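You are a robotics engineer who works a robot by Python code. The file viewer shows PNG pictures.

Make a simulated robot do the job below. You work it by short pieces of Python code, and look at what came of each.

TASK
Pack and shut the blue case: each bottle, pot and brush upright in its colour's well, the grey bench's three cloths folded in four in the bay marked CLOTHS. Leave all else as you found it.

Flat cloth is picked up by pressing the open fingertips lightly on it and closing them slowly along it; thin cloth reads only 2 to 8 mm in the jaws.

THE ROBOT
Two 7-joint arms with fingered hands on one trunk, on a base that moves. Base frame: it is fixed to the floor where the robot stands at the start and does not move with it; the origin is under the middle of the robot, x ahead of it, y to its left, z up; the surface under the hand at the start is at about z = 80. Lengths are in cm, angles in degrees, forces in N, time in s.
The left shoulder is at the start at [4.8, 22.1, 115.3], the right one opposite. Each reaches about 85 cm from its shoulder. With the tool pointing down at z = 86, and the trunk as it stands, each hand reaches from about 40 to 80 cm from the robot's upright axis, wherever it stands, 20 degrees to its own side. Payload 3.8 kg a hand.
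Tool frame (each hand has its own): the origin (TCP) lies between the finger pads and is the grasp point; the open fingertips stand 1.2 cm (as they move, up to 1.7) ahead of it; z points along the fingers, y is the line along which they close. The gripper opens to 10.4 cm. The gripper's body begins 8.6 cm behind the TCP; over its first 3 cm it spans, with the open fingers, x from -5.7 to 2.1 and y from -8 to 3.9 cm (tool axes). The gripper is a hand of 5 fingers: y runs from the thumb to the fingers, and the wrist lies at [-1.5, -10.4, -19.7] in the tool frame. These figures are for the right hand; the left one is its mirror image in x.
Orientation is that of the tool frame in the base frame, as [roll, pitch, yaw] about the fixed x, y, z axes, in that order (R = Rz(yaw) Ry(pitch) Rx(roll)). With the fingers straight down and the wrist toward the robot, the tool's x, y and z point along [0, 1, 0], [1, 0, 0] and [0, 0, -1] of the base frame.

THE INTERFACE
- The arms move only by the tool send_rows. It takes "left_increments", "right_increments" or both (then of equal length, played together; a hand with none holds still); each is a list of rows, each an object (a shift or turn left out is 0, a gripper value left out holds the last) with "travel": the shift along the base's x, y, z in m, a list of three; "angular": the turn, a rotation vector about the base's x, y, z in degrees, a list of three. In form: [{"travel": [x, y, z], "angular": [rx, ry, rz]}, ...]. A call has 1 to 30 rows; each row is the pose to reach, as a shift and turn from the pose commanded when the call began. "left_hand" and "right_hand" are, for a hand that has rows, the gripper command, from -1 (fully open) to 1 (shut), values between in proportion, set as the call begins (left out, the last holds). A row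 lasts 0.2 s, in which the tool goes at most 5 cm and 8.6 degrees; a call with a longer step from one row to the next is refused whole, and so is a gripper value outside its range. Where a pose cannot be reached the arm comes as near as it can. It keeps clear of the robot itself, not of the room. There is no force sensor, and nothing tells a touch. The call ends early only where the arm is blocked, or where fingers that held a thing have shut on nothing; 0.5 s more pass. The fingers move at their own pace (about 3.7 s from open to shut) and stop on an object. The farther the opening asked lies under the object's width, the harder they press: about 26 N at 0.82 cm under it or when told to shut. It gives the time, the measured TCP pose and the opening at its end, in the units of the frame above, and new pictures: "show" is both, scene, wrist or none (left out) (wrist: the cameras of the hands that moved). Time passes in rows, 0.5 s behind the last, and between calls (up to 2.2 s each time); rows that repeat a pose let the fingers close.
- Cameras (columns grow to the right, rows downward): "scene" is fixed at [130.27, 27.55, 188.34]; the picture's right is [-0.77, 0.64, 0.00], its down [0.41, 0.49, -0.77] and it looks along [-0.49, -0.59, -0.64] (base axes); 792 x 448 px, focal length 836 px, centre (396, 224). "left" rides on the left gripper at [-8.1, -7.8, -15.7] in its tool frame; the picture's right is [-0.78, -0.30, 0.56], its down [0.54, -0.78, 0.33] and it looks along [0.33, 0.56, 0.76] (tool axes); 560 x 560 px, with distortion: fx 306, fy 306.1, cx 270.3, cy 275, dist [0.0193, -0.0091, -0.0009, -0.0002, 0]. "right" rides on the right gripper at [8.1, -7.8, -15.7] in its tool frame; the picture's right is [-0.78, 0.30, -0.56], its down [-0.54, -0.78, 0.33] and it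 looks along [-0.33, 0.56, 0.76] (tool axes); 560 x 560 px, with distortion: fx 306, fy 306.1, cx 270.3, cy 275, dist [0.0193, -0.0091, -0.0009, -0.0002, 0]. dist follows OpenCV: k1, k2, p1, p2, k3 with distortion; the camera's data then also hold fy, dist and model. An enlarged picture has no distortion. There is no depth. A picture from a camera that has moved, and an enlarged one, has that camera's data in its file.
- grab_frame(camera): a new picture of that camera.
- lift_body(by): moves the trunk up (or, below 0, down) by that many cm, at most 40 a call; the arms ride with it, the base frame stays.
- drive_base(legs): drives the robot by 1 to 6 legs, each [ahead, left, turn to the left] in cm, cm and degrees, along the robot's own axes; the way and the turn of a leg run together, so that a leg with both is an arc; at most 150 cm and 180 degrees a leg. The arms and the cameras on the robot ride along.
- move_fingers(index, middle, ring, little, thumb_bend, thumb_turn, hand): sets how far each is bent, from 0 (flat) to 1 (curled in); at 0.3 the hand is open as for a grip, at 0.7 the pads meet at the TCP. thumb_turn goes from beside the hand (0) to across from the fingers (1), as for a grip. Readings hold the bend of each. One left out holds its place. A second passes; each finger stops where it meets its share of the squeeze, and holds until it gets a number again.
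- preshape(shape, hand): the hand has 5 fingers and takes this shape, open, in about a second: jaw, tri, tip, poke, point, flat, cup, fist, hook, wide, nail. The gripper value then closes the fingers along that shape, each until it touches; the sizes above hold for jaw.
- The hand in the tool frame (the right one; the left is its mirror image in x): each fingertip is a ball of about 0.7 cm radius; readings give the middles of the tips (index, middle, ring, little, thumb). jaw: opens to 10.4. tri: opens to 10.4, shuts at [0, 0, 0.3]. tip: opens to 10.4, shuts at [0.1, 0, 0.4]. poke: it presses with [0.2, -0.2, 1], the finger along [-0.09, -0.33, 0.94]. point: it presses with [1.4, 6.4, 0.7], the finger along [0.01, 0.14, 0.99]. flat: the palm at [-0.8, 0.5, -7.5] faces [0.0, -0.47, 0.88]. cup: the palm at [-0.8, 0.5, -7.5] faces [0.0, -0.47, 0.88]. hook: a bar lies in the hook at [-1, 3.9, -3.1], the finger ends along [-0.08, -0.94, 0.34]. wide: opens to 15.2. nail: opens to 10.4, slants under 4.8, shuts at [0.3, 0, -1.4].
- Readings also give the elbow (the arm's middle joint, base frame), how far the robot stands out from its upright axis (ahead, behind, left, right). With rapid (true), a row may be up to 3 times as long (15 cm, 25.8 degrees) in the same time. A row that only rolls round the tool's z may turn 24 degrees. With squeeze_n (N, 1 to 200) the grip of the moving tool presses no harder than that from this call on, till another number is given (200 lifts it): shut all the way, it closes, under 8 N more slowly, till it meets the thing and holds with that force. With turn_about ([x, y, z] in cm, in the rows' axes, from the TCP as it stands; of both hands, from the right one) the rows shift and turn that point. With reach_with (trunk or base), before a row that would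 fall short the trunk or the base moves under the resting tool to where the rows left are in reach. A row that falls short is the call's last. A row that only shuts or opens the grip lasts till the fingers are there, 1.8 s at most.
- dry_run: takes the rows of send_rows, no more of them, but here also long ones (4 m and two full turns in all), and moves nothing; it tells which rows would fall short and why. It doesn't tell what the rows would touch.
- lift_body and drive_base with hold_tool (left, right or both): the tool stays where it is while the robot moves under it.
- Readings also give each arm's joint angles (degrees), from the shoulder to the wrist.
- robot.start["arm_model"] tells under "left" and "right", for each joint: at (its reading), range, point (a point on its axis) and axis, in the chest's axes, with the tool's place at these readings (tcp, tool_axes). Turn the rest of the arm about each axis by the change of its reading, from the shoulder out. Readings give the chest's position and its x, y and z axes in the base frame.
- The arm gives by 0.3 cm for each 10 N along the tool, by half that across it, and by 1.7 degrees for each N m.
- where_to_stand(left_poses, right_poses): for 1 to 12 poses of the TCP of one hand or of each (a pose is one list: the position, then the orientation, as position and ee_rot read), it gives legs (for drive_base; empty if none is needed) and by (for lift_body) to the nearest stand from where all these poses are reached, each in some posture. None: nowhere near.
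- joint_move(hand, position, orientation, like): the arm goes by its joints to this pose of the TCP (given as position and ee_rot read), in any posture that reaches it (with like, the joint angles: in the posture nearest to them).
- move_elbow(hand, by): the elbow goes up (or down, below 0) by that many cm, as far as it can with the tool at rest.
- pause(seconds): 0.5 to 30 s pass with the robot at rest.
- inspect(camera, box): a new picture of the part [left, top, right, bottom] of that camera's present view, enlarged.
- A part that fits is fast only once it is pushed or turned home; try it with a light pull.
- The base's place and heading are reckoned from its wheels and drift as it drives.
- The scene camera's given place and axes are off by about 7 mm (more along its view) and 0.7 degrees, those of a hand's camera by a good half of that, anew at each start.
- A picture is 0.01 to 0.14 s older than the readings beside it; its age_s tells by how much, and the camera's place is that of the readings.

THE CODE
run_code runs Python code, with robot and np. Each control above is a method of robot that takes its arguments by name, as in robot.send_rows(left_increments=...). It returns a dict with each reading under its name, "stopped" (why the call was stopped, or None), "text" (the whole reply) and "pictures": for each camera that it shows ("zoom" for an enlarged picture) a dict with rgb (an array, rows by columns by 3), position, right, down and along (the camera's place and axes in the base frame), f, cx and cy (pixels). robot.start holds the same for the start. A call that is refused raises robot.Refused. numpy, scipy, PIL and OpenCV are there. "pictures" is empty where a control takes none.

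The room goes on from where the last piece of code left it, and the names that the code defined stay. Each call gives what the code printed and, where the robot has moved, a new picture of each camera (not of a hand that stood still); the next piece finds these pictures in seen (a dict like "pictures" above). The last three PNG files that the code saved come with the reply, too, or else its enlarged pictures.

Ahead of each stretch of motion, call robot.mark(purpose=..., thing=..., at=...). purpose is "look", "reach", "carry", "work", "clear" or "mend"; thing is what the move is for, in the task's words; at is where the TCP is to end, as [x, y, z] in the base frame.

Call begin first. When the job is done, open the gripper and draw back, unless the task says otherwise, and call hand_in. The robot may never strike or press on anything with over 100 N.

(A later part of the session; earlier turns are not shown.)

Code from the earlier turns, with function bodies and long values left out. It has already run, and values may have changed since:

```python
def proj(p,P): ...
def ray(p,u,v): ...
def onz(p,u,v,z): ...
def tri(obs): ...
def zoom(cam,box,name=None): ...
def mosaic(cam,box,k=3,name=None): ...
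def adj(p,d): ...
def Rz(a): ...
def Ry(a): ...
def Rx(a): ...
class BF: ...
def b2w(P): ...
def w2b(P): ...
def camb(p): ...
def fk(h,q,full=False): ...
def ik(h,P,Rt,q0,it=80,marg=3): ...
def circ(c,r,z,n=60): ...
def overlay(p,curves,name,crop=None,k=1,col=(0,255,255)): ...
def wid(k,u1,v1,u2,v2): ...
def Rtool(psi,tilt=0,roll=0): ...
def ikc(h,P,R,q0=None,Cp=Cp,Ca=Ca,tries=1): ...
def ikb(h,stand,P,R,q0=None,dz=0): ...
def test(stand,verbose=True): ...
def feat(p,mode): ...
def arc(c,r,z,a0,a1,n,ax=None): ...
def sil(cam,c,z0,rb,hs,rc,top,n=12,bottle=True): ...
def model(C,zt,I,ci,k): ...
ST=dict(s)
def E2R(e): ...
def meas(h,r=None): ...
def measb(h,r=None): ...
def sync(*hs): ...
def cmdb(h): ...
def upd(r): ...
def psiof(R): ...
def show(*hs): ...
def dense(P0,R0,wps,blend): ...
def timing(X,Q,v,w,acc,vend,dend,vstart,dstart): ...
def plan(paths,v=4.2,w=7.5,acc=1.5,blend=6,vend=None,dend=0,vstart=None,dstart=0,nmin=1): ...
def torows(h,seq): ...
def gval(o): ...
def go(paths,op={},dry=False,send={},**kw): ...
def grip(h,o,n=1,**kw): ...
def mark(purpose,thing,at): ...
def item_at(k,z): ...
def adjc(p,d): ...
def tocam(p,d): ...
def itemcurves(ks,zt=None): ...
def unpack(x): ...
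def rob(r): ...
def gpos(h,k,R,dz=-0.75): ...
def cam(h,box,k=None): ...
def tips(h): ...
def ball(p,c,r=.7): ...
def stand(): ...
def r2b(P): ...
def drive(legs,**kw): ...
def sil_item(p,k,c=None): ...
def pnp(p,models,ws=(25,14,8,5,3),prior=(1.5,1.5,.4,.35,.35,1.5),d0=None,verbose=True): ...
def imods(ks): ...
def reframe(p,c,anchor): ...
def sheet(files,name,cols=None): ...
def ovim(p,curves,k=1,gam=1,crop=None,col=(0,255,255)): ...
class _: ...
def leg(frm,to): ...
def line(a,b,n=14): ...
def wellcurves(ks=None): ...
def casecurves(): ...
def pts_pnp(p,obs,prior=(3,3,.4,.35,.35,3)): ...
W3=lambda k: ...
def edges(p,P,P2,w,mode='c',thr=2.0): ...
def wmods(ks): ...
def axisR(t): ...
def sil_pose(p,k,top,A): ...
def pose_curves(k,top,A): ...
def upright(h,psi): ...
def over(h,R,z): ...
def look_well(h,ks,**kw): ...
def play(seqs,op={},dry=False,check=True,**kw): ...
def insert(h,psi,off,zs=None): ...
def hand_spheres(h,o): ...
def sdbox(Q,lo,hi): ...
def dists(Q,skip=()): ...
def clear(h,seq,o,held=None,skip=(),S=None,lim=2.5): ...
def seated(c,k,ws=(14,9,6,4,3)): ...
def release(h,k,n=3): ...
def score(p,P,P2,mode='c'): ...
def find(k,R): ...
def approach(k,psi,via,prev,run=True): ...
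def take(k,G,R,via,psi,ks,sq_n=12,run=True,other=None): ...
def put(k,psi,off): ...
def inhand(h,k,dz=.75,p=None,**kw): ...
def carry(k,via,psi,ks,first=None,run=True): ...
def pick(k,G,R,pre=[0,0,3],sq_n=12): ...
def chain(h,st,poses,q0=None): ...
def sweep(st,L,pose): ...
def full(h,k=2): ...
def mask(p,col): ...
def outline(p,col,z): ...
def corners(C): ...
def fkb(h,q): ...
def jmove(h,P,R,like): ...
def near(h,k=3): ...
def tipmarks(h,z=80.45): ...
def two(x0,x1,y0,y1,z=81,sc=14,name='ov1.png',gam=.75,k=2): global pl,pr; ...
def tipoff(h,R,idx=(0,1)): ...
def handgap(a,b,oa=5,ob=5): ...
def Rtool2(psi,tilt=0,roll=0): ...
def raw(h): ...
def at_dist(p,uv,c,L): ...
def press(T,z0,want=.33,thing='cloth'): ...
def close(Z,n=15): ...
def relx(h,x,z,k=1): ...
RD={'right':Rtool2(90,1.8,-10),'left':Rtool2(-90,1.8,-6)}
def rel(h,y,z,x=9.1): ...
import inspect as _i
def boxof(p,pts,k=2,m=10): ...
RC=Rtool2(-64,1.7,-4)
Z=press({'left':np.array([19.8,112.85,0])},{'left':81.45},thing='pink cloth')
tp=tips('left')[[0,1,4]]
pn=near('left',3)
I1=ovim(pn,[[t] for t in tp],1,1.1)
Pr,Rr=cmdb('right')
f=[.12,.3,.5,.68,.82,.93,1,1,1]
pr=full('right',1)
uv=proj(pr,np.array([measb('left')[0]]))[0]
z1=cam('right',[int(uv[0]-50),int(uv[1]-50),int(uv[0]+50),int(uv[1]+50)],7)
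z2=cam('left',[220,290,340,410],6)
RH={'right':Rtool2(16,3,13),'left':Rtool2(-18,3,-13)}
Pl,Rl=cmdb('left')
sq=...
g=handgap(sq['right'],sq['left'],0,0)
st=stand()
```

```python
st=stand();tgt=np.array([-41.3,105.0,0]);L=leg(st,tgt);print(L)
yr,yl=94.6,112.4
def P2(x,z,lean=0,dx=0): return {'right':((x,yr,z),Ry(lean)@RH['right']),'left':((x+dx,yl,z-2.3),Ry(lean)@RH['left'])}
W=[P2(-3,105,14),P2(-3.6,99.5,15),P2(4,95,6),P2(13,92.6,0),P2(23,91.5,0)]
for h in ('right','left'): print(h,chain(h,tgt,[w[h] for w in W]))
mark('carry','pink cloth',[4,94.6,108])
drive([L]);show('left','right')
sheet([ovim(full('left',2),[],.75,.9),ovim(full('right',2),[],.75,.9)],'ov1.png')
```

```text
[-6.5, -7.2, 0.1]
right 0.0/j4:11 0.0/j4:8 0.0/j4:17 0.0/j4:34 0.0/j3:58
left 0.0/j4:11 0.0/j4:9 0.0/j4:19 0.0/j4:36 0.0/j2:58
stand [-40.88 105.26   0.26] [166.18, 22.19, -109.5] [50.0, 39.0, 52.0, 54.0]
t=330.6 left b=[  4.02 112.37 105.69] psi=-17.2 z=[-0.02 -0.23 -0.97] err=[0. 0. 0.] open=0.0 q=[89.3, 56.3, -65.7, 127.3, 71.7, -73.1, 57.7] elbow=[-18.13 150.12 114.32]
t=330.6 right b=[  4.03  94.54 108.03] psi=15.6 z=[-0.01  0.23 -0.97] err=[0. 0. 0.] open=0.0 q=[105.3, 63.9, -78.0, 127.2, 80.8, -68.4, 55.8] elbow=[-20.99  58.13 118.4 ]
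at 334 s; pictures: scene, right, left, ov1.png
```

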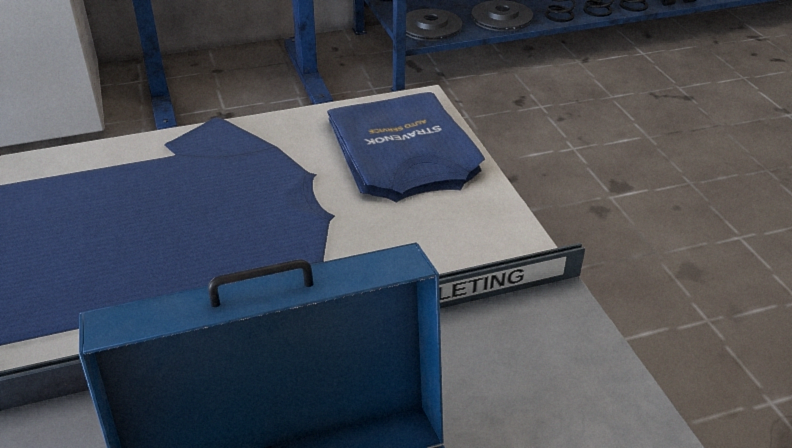

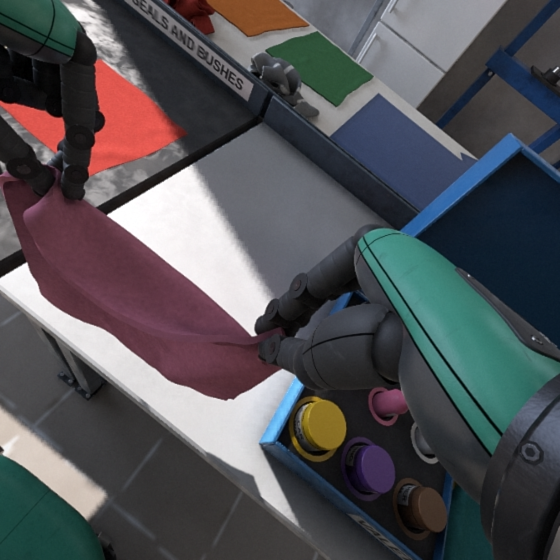

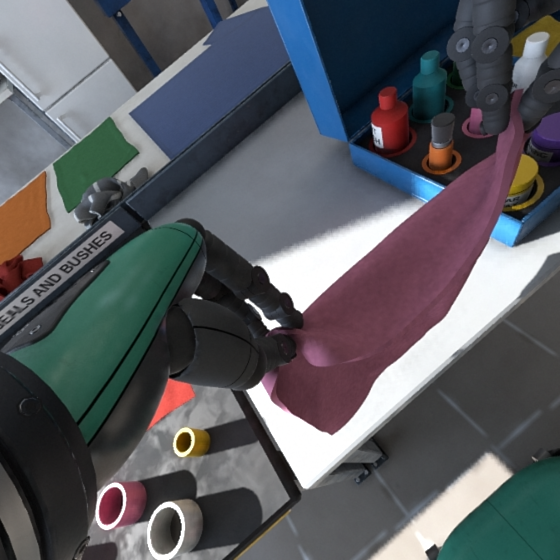

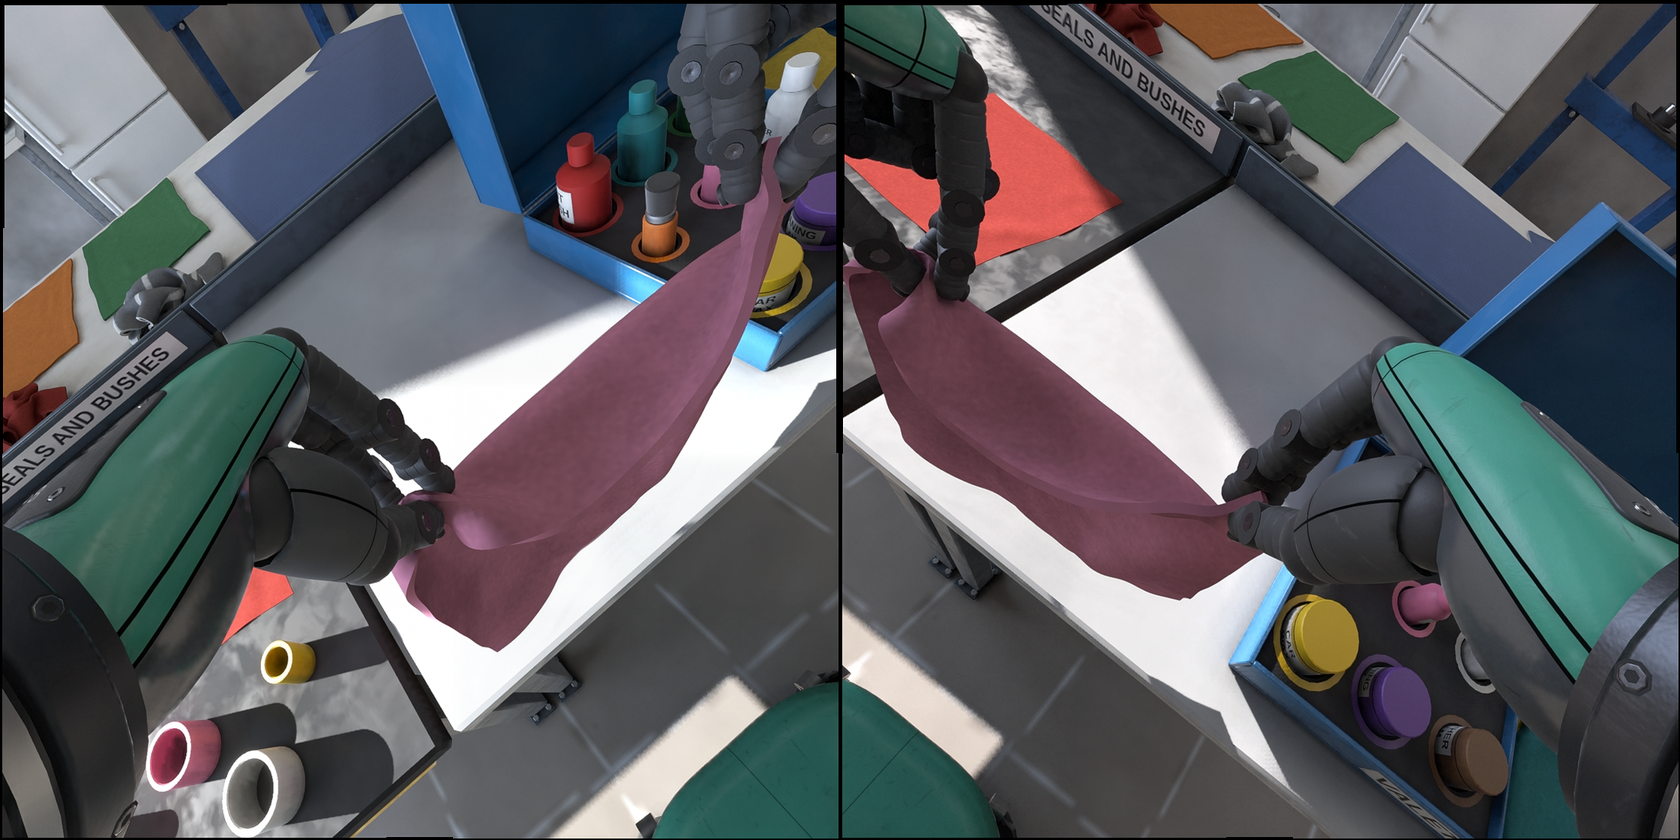

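```python
pl,pr=full('left',2),full('right',2)
print(tri([(pl,663,868),(pr,84,580)]),tri([(pl,891,629),(pr,460,799)]))
edge=[np.array([[.3,y,80.04] for y in np.arange(40,124.6,2)]),np.array([[x,124.5,80.04] for x in np.arange(0,65,2)])]
sheet([ovim(p,casecurves()+wellcurves()+edge,.8,.9) for p in (pl,pr)],'ov1.png')
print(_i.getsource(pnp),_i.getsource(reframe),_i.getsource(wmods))
```

```text
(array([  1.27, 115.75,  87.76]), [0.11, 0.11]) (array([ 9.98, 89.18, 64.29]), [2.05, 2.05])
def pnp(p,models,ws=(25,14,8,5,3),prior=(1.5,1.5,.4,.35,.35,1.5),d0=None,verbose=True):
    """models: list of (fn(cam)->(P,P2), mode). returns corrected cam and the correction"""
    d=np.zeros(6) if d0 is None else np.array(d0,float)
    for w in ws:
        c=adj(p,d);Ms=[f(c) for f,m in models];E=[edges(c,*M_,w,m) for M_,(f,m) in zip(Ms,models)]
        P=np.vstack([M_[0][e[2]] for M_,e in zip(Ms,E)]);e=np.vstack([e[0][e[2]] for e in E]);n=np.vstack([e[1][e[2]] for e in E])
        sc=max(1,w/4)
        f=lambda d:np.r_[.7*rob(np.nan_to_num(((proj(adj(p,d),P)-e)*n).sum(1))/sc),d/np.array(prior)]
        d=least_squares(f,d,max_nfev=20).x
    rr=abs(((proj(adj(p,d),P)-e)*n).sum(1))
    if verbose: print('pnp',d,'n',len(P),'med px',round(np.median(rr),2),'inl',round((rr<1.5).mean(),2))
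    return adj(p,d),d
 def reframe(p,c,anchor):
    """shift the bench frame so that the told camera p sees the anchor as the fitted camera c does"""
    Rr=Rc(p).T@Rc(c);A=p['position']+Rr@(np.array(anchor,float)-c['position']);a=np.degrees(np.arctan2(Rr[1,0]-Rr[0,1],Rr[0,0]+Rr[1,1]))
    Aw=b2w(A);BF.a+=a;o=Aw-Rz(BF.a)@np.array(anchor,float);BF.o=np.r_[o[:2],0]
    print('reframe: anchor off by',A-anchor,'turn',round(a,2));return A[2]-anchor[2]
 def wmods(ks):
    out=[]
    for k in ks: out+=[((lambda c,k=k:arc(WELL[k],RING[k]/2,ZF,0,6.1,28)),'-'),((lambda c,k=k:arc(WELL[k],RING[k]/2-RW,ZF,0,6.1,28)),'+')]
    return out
at 334 s; pictures: ov1.png
```

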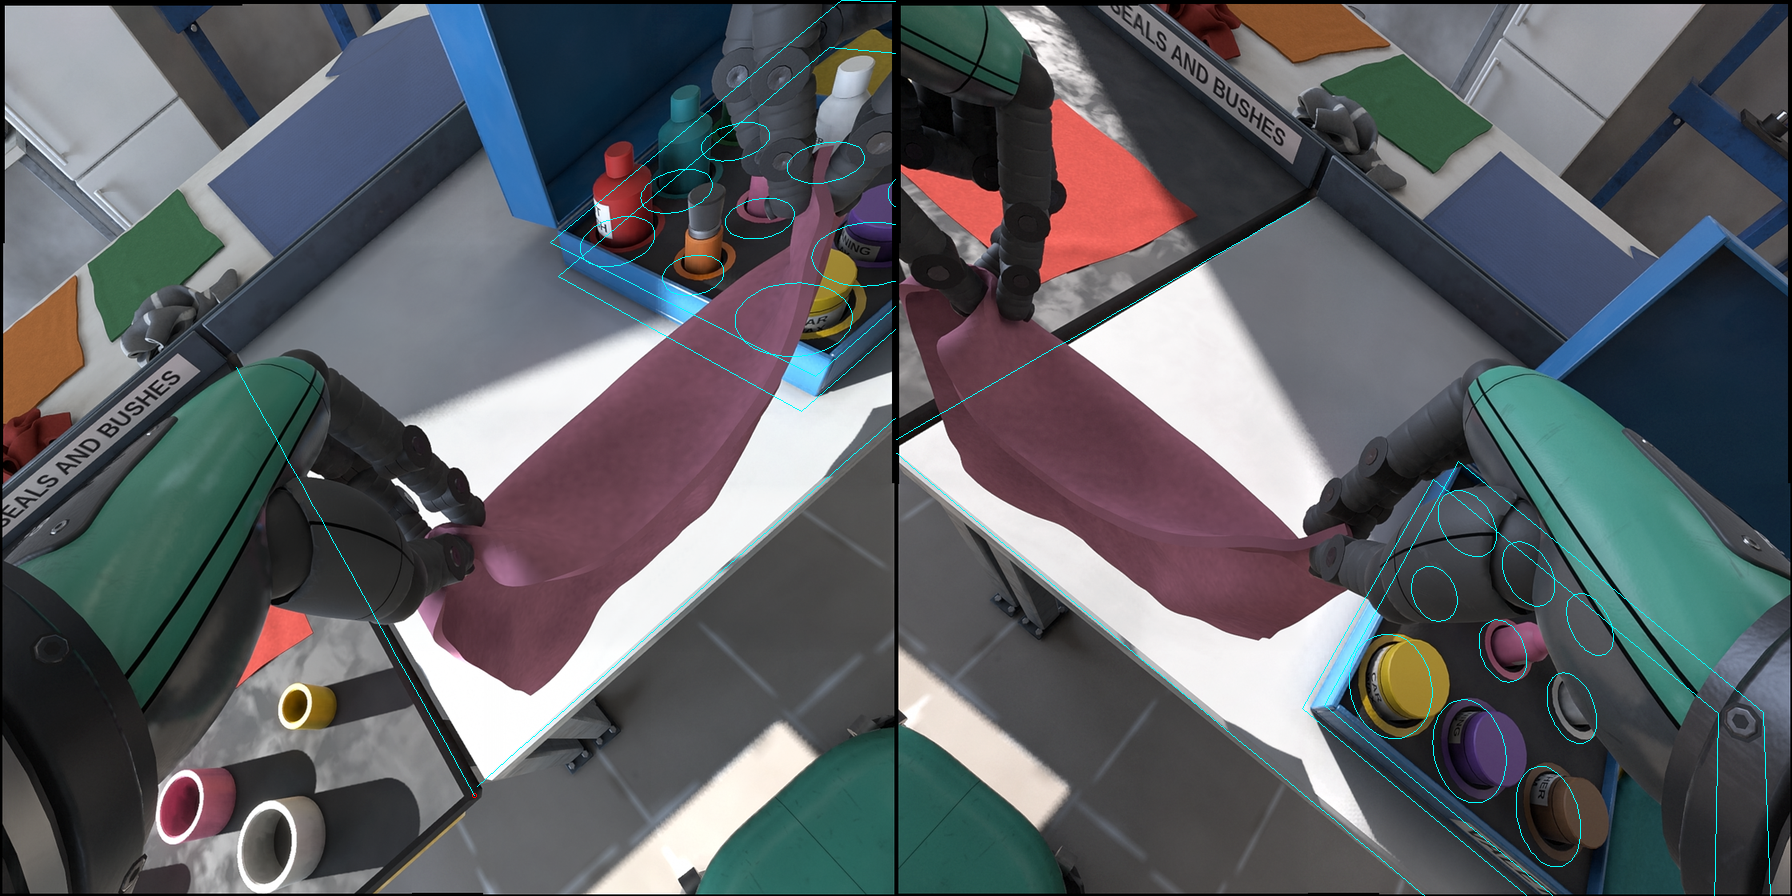

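```python
W=[P2(-2.8,105,14),P2(-3.4,97,15),P2(5,93.8,6),P2(14,92.4,0),P2(23.5,91.5,0)]
sq=plan({h:[w[h] for w in W] for h in ('right','left')},v=3.0,blend=4,vend=1.5,dend=4)
g=handgap(sq['right'],sq['left'],0,0);c=clear('right',sq['right'],0,lim=4)
if g>2 and c>2:
    mark('work','pink cloth',[23.5,yr,91.5])
    play(sq);show('left','right')
two(-3,37,84,124,80.55,21,name='ov1.png',gam=1.0)
```

```text
hand gap 9.0 (np.int64(24), np.int64(24))
clearance {}
t=337.6 left b=[ 23.59 112.52  89.17] psi=-17.6 z=[-0.02 -0.23 -0.97] err=[ 0.08 -0.12 -0.03] open=0.0 q=[78.3, 33.9, -74.8, 78.1, 66.2, -49.6, 31.0] elbow=[-11.87 141.3  107.9 ]
t=337.6 right b=[23.58 94.71 91.43] psi=15.6 z=[-0.01  0.23 -0.97] err=[ 0.08 -0.11 -0.07] open=0.0 q=[89.5, 40.2, -88.0, 81.3, 75.0, -45.2, 34.1] elbow=[-12.22  66.59 112.41]
at 338 s; pictures: scene, right, left, ov1.png
```

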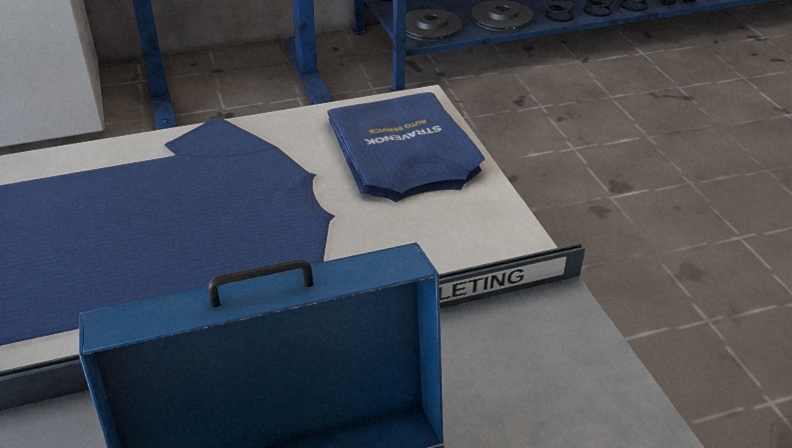

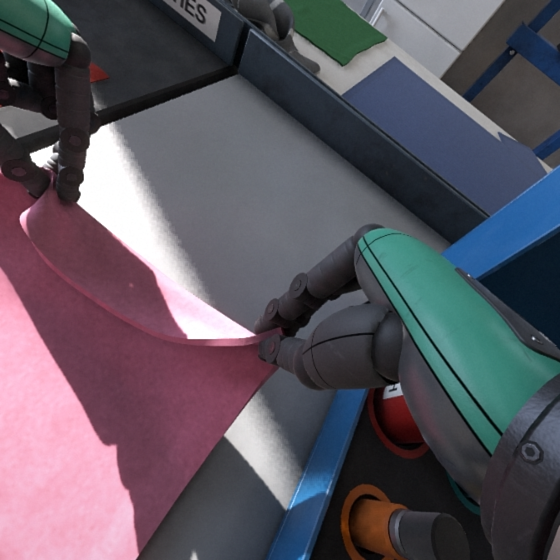

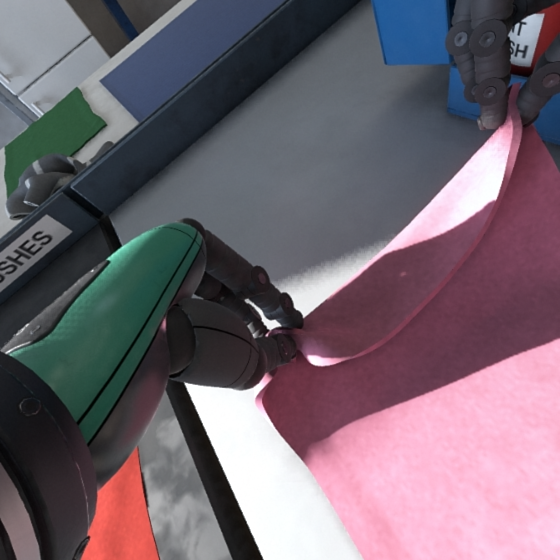

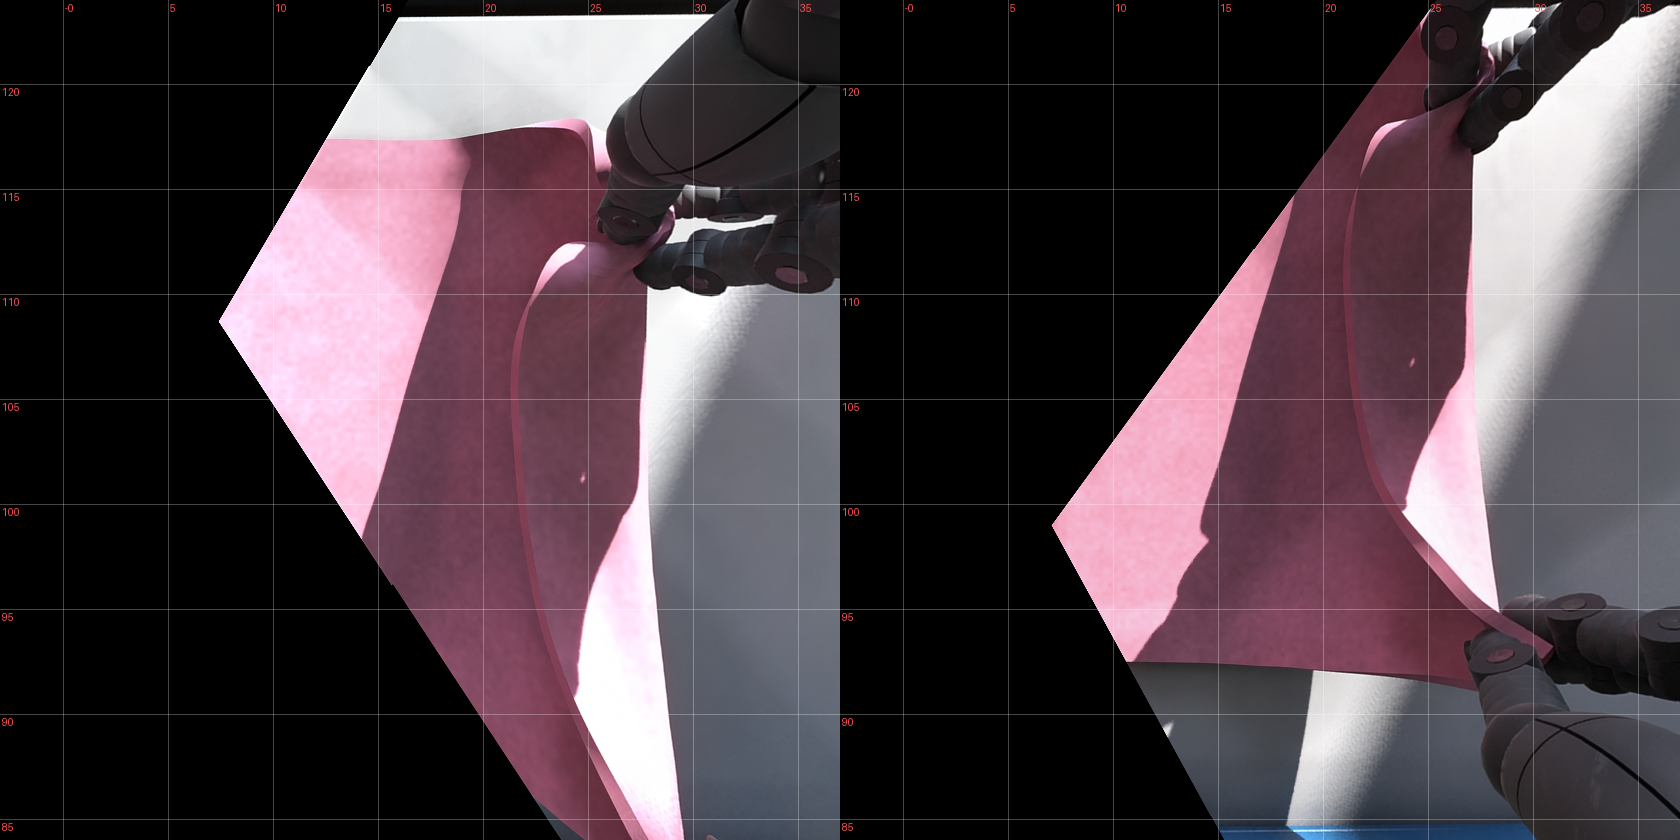

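```python
RM={'right':Rtool2(24,2,9),'left':Rtool2(-27,2,-9)}
mark('work','pink cloth',[14,yr+.2,89])
go({'right':[((19,yr+.1,91),),((13.8,yr+.2,88.8),RM['right'])],'left':[((19.8,yl,88.8),),((15.3,yl,87),RM['left'])]},v=1.8,blend=3,w=4)
show('left','right')
two(-3,37,84,124,80.55,21,name='ov1.png',gam=1.0)
```

```text
t=340.2 left b=[ 15.36 112.49  86.99] psi=-26.7 z=[-0.05 -0.16 -0.99] err=[ 0.06 -0.09 -0.01] open=0.0 q=[75.6, 44.0, -78.1, 97.2, 63.2, -49.8, 32.0] elbow=[-15.   145.59 107.59]
t=340.2 right b=[13.95 94.94 88.81] psi=23.9 z=[-0.04  0.16 -0.99] err=[ 0.08 -0.19  0.01] open=0.0 q=[88.4, 51.8, -91.9, 104.2, 66.2, -45.4, 39.8] elbow=[-16.12  62.02 112.39]
at 340 s; pictures: scene, right, left, ov1.png
```

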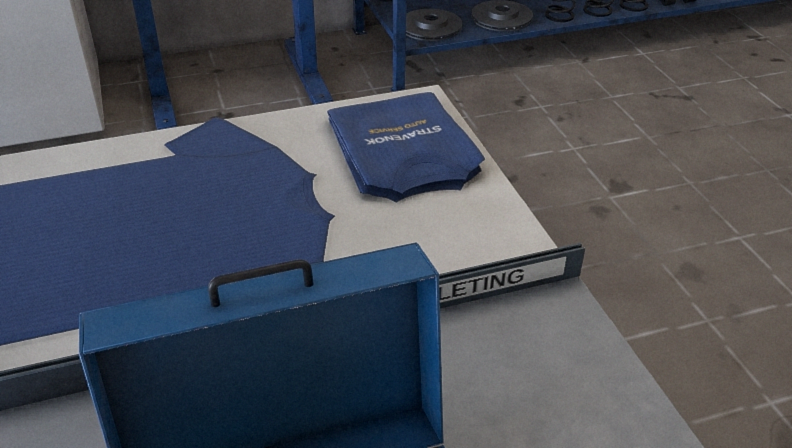

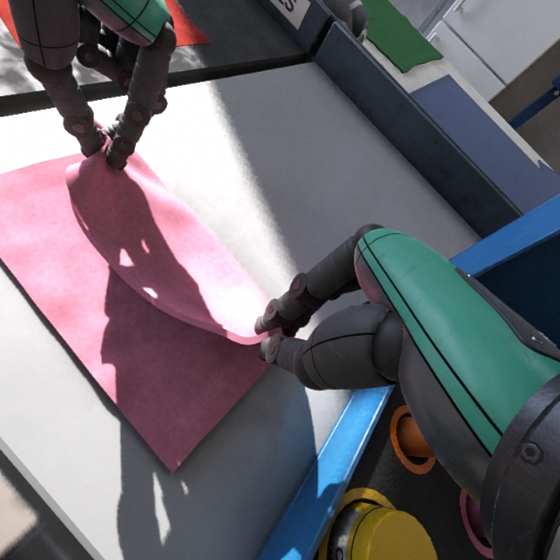

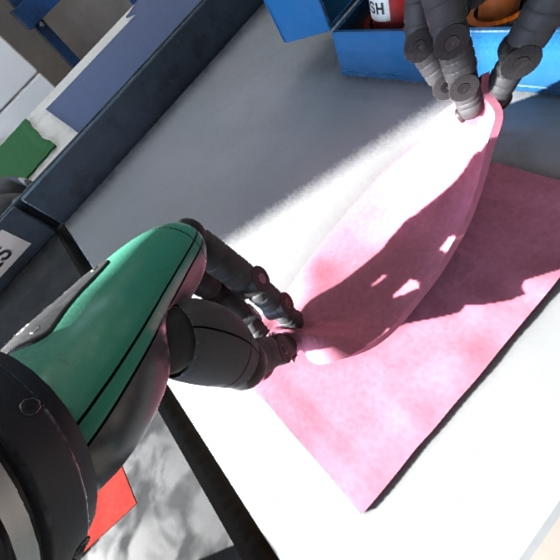

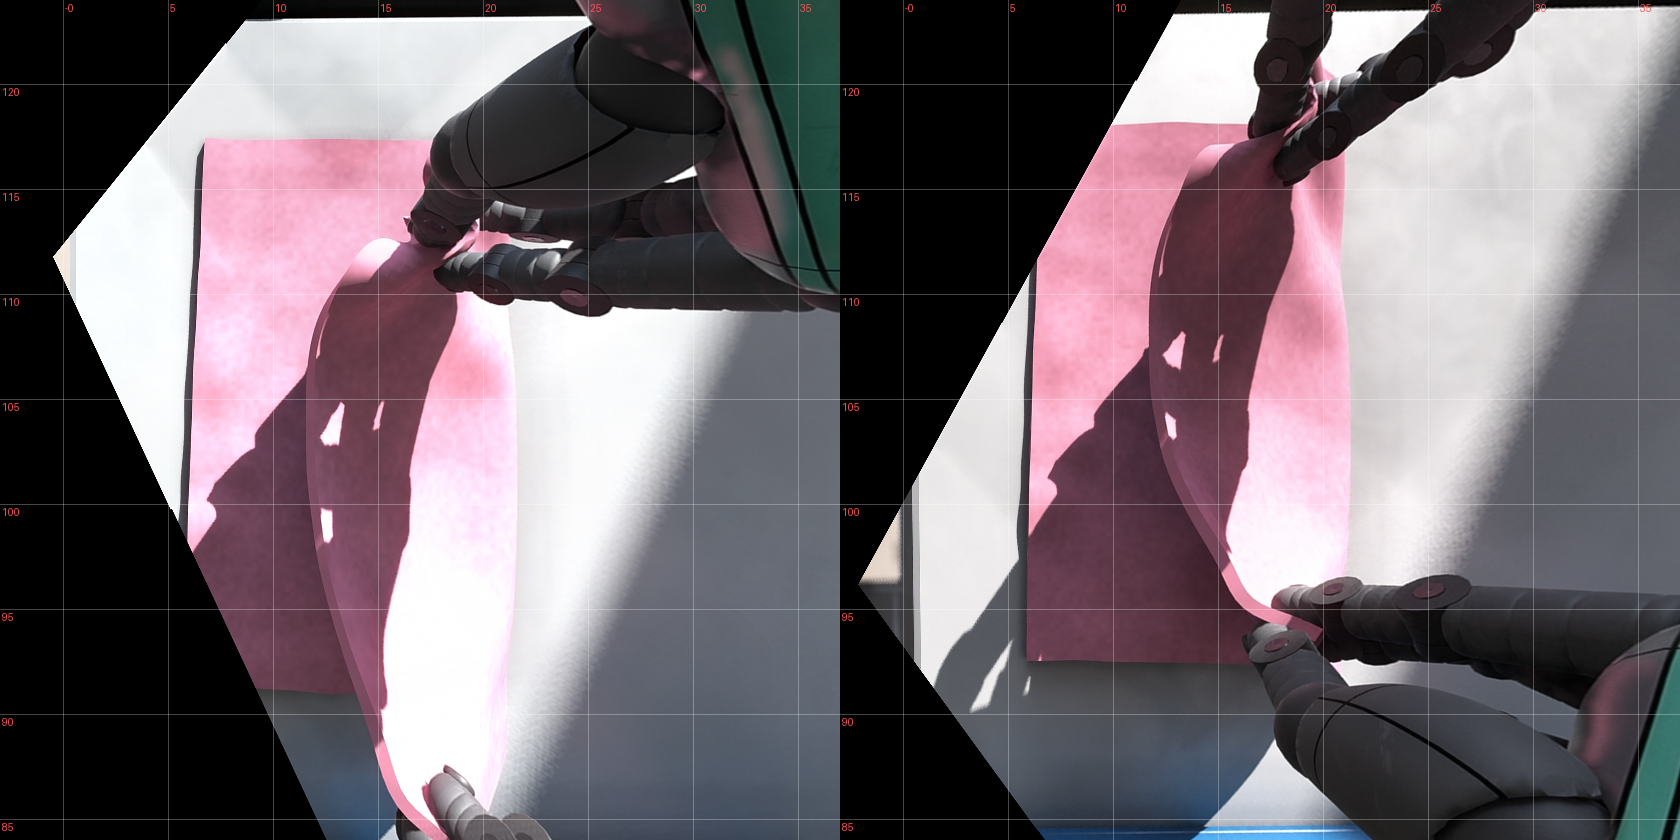

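```python
RF={'right':Rtool2(38,2,3),'left':Rtool2(-40,2,-3)}
mark('work','pink cloth',[8.3,94.9,82.7])
go({'right':[((9.5,94.8,86.8),Rtool2(33,2,5)),((7.5,94.8,84.6),RF['right']),((8.3,94.8,82.7),)],'left':[((12.3,yl,86),Rtool2(-35,2,-5)),((10.8,yl,84.6),RF['left']),((11.6,yl,83.0),)]},v=1.5,blend=2,w=4,vend=.8,dend=2)
show('left','right')
two(-3,37,84,124,81,21,name='ov1.png',gam=1.0)
```

```text
t=342.3 left b=[ 11.65 112.55  82.95] psi=-39.9 z=[-0.01 -0.07 -1.  ] err=[ 0.12 -0.09 -0.05] open=0.0 q=[73.2, 46.7, -82.4, 101.7, 62.4, -45.2, 20.1] elbow=[-16.23 146.67 107.01]
t=342.3 right b=[ 8.41 94.94 82.69] psi=37.8 z=[-0.01  0.06 -1.  ] err=[ 0.1  -0.15 -0.01] open=0.0 q=[82.4, 55.5, -95.7, 111.0, 59.2, -39.6, 30.2] elbow=[-17.98  60.67 110.49]
at 342 s; pictures: scene, right, left, ov1.png
```

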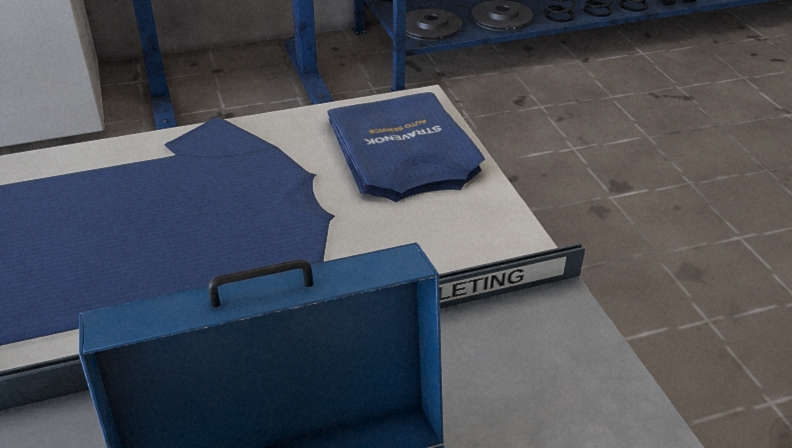

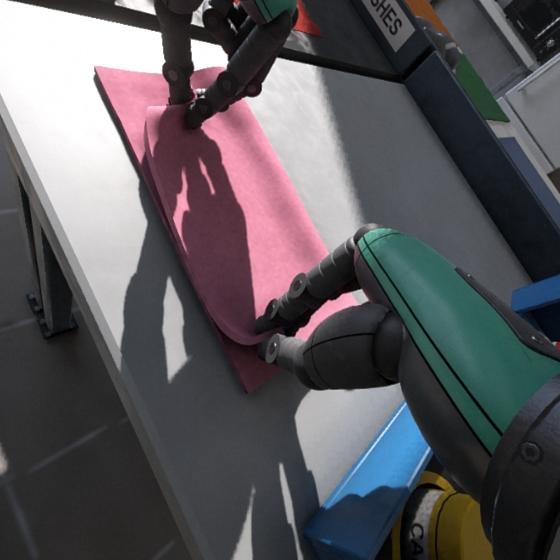

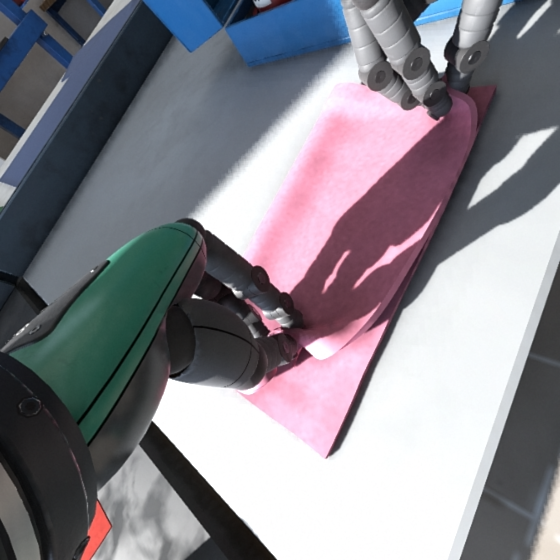

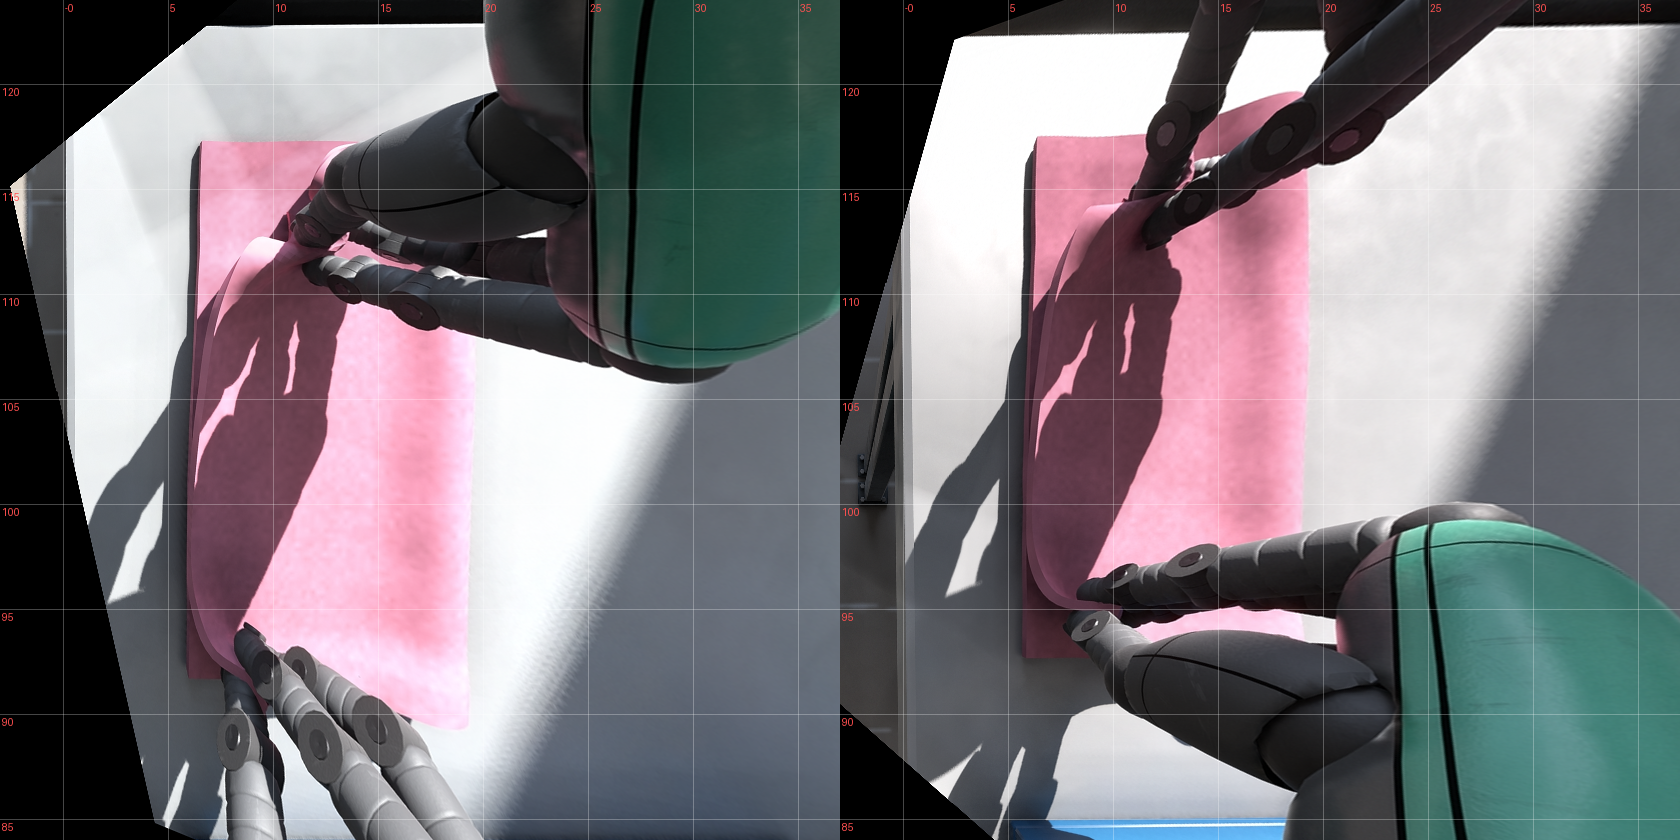

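```python
mark('clear','pink cloth',[8,94,88])
sq={}
for h,d in (('right',1.2),('left',2.2)):
    P,R=cmdb(h);u=-R[:,1]*[1,1,0]
    sq[h]=[(P+u*d*min(1,(i+1)/9),R) for i in range(9)]+[(P+u*d+[0,0,z],R) for z in (.4,1.5,3.2,5,6)]
play(sq,{'right':6.5,'left':6.5});show('left','right')
two(-3,37,84,124,81,21,name='ov1.png',gam=1.0)
```

```text
t=345.6 left b=[  9.95 113.95  88.94] psi=-39.9 z=[-0.01 -0.07 -1.  ] err=[ 0.12 -0.08 -0.06] open=6.54 q=[76.9, 52.4, -78.4, 109.9, 67.0, -51.6, 20.6] elbow=[-17.53 148.74 109.1 ]
t=345.6 right b=[ 7.4  94.16 88.73] psi=38.2 z=[-0.01  0.06 -1.  ] err=[ 0.07 -0.08  0.03] open=6.46 q=[89.0, 60.1, -93.7, 117.4, 66.8, -45.1, 27.8] elbow=[-19.38  59.25 112.91]
at 346 s; pictures: scene, right, left, ov1.png
```

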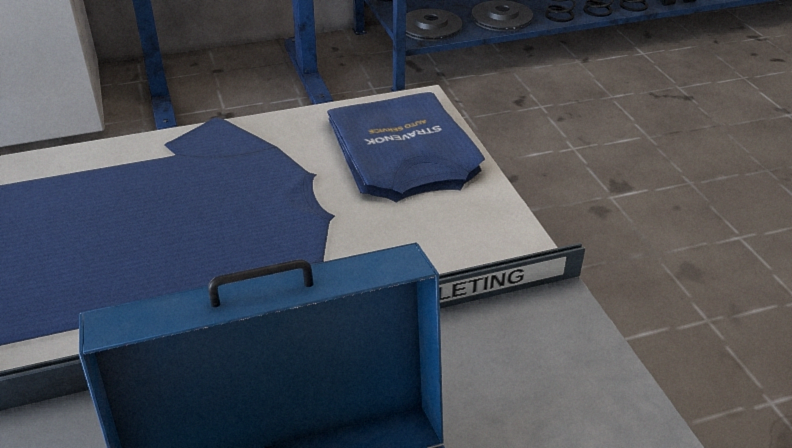

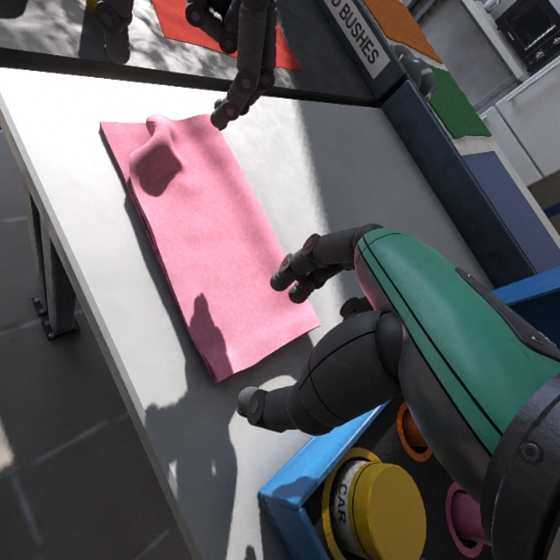

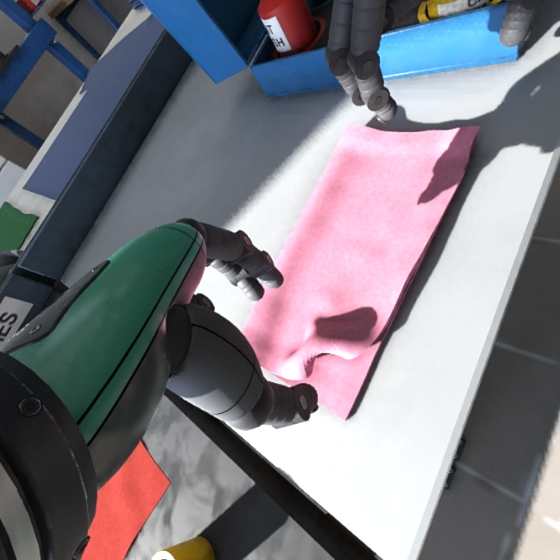

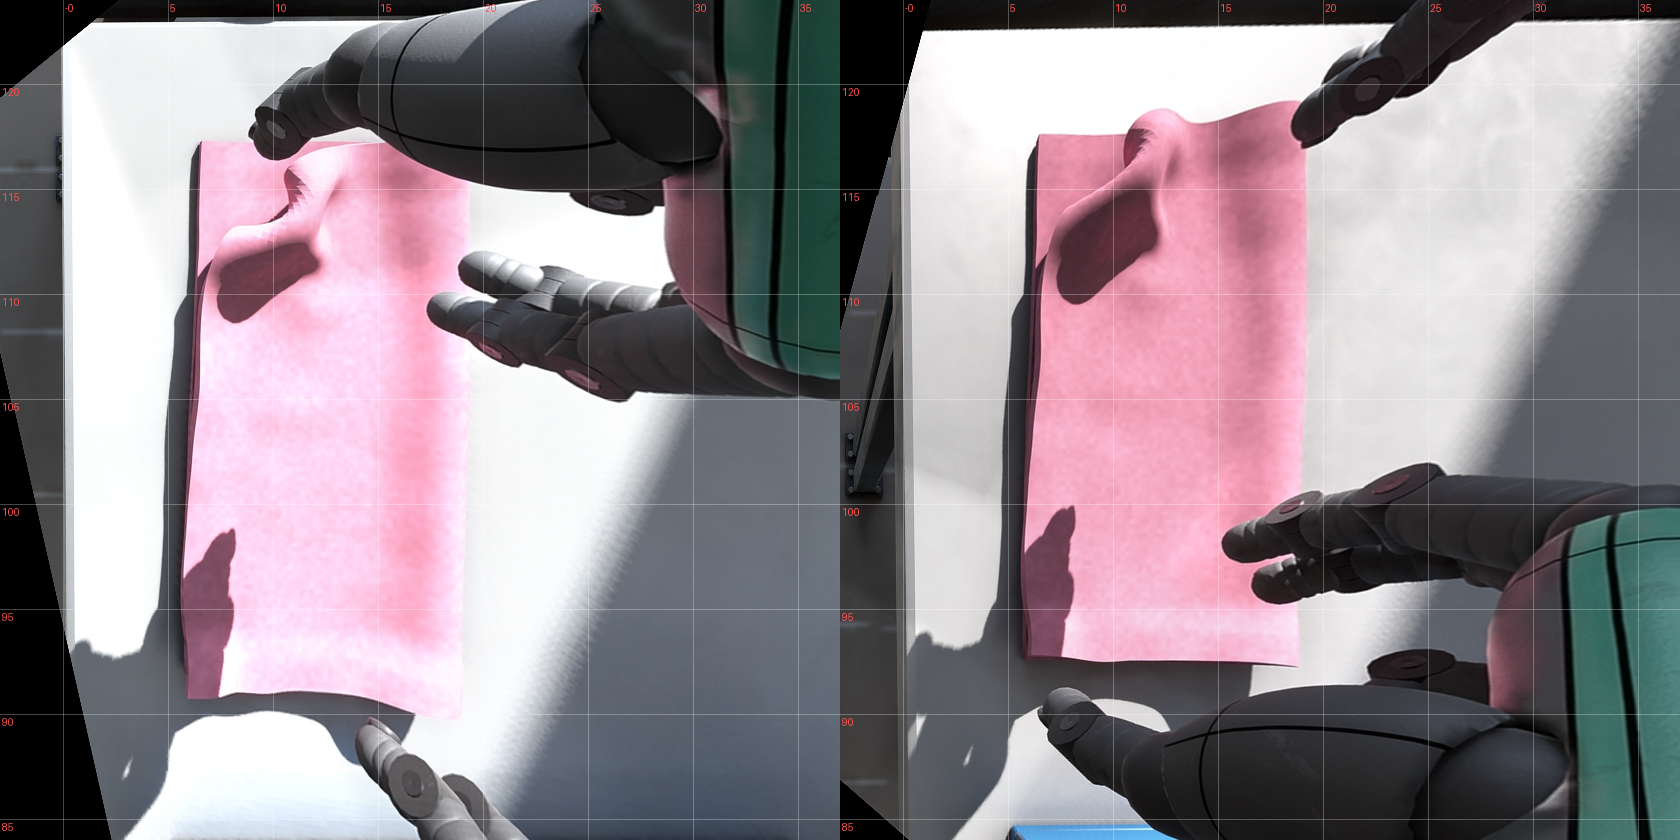

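```python
zc=cam('left',[280,310,400,430],6);I0=ovim(zc,[],1,1.3)
T2={'right':np.array([8.6,104.4,0]),'left':np.array([16.7,103.85,0])}
print(RD)
sq=plan({'right':[((7.8,98.5,88.5),Rtool2(68,2,-3)),(np.r_[T2['right'][:2],84.2],RD['right'])],
         'left':[((15,110,89),Rtool2(-68,2,-5)),(np.r_[T2['left'][:2],84.5],RD['left'])]},v=3,blend=4,vend=1.5,dend=2)
g=handgap(sq['right'],sq['left'],6.5,6.5);c=clear('right',sq['right'],6.5,lim=4)
st=stand()
for h in sq: print(chain(h,st,sq[h][::3]+sq[h][-1:]))
I0.save('ov1.png')
```

```text
{'right': array([[-0.98, -0.01,  0.17],
       [ 0.  ,  1.  ,  0.03],
       [-0.17,  0.03, -0.98]]), 'left': array([[ 0.99,  0.  , -0.1 ],
       [ 0.  , -1.  , -0.03],
       [-0.1 ,  0.03, -0.99]])}
hand gap 1.7 (np.int64(10), np.int64(7))
clearance {}
0.0/j4:26 0.0/j4:32 0.0/j4:40 0.0/j4:46 0.0/j4:46
0.0/j4:35 0.0/j4:52 0.0/j2:48 0.0/j2:36 0.0/j2:36
at 346 s; pictures: ov1.png
```

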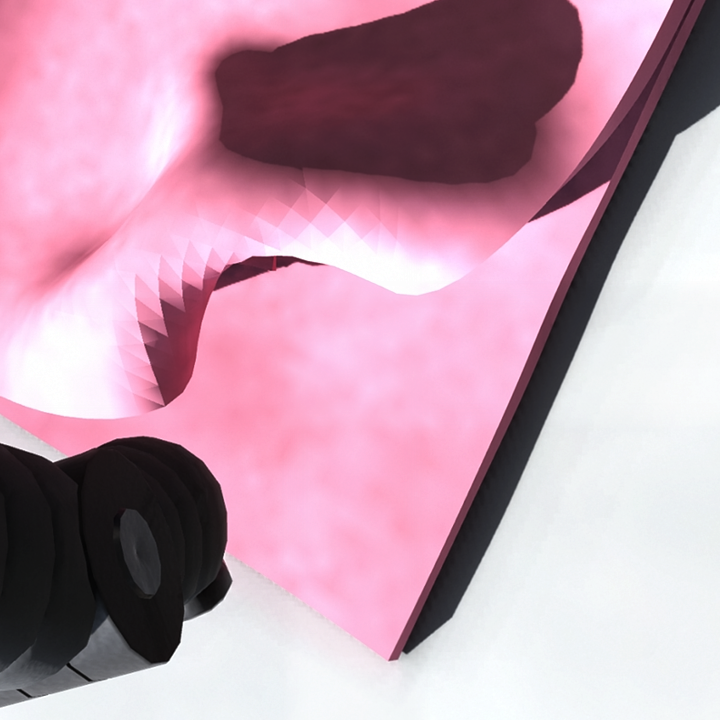

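```python
mark('reach','pink cloth',[8.6,104.4,81.6])
play(sq);show('left','right')
pl,pr=full('left',2),full('right',2)
ims=[]
for h,p in (('left',pl),('right',pr)):
    tp=np.vstack([tips(k)[[0,1,4]] for k in (h,)]);print(h,tp)
    ims.append(ovim(p,[[np.r_[t[:2],81]] for t in tp],.75,1))
sheet(ims,'ov2.png')
two(-3,37,84,124,81,21,name='ov1.png',gam=1.0)
```

```text
t=347.9 left b=[ 16.75 103.93  84.46] psi=-89.8 z=[-0.11 -0.03 -0.99] err=[ 0.06 -0.07 -0.04] open=6.54 q=[78.4, 11.5, -73.2, 46.5, 105.0, -71.2, -62.8] elbow=[ -8.71 130.44 106.9 ]
t=347.9 right b=[  8.71 104.57  84.15] psi=90.5 z=[ 0.17  0.03 -0.98] err=[ 0.13 -0.16 -0.05] open=6.46 q=[84.5, 38.2, -93.3, 95.8, 96.1, -43.0, -43.6] elbow=[-12.21  67.42 109.88]
left [[ 15.97  99.93  84.27]
 [ 17.64  99.95  84.14]
 [ 16.66 107.91  84.06]]
right [[  7.89 108.45  83.67]
 [  9.61 108.59  84.  ]
 [  8.91 100.49  83.7 ]]
at 348 s; pictures: scene, right, left, ov2.png, ov1.png
```

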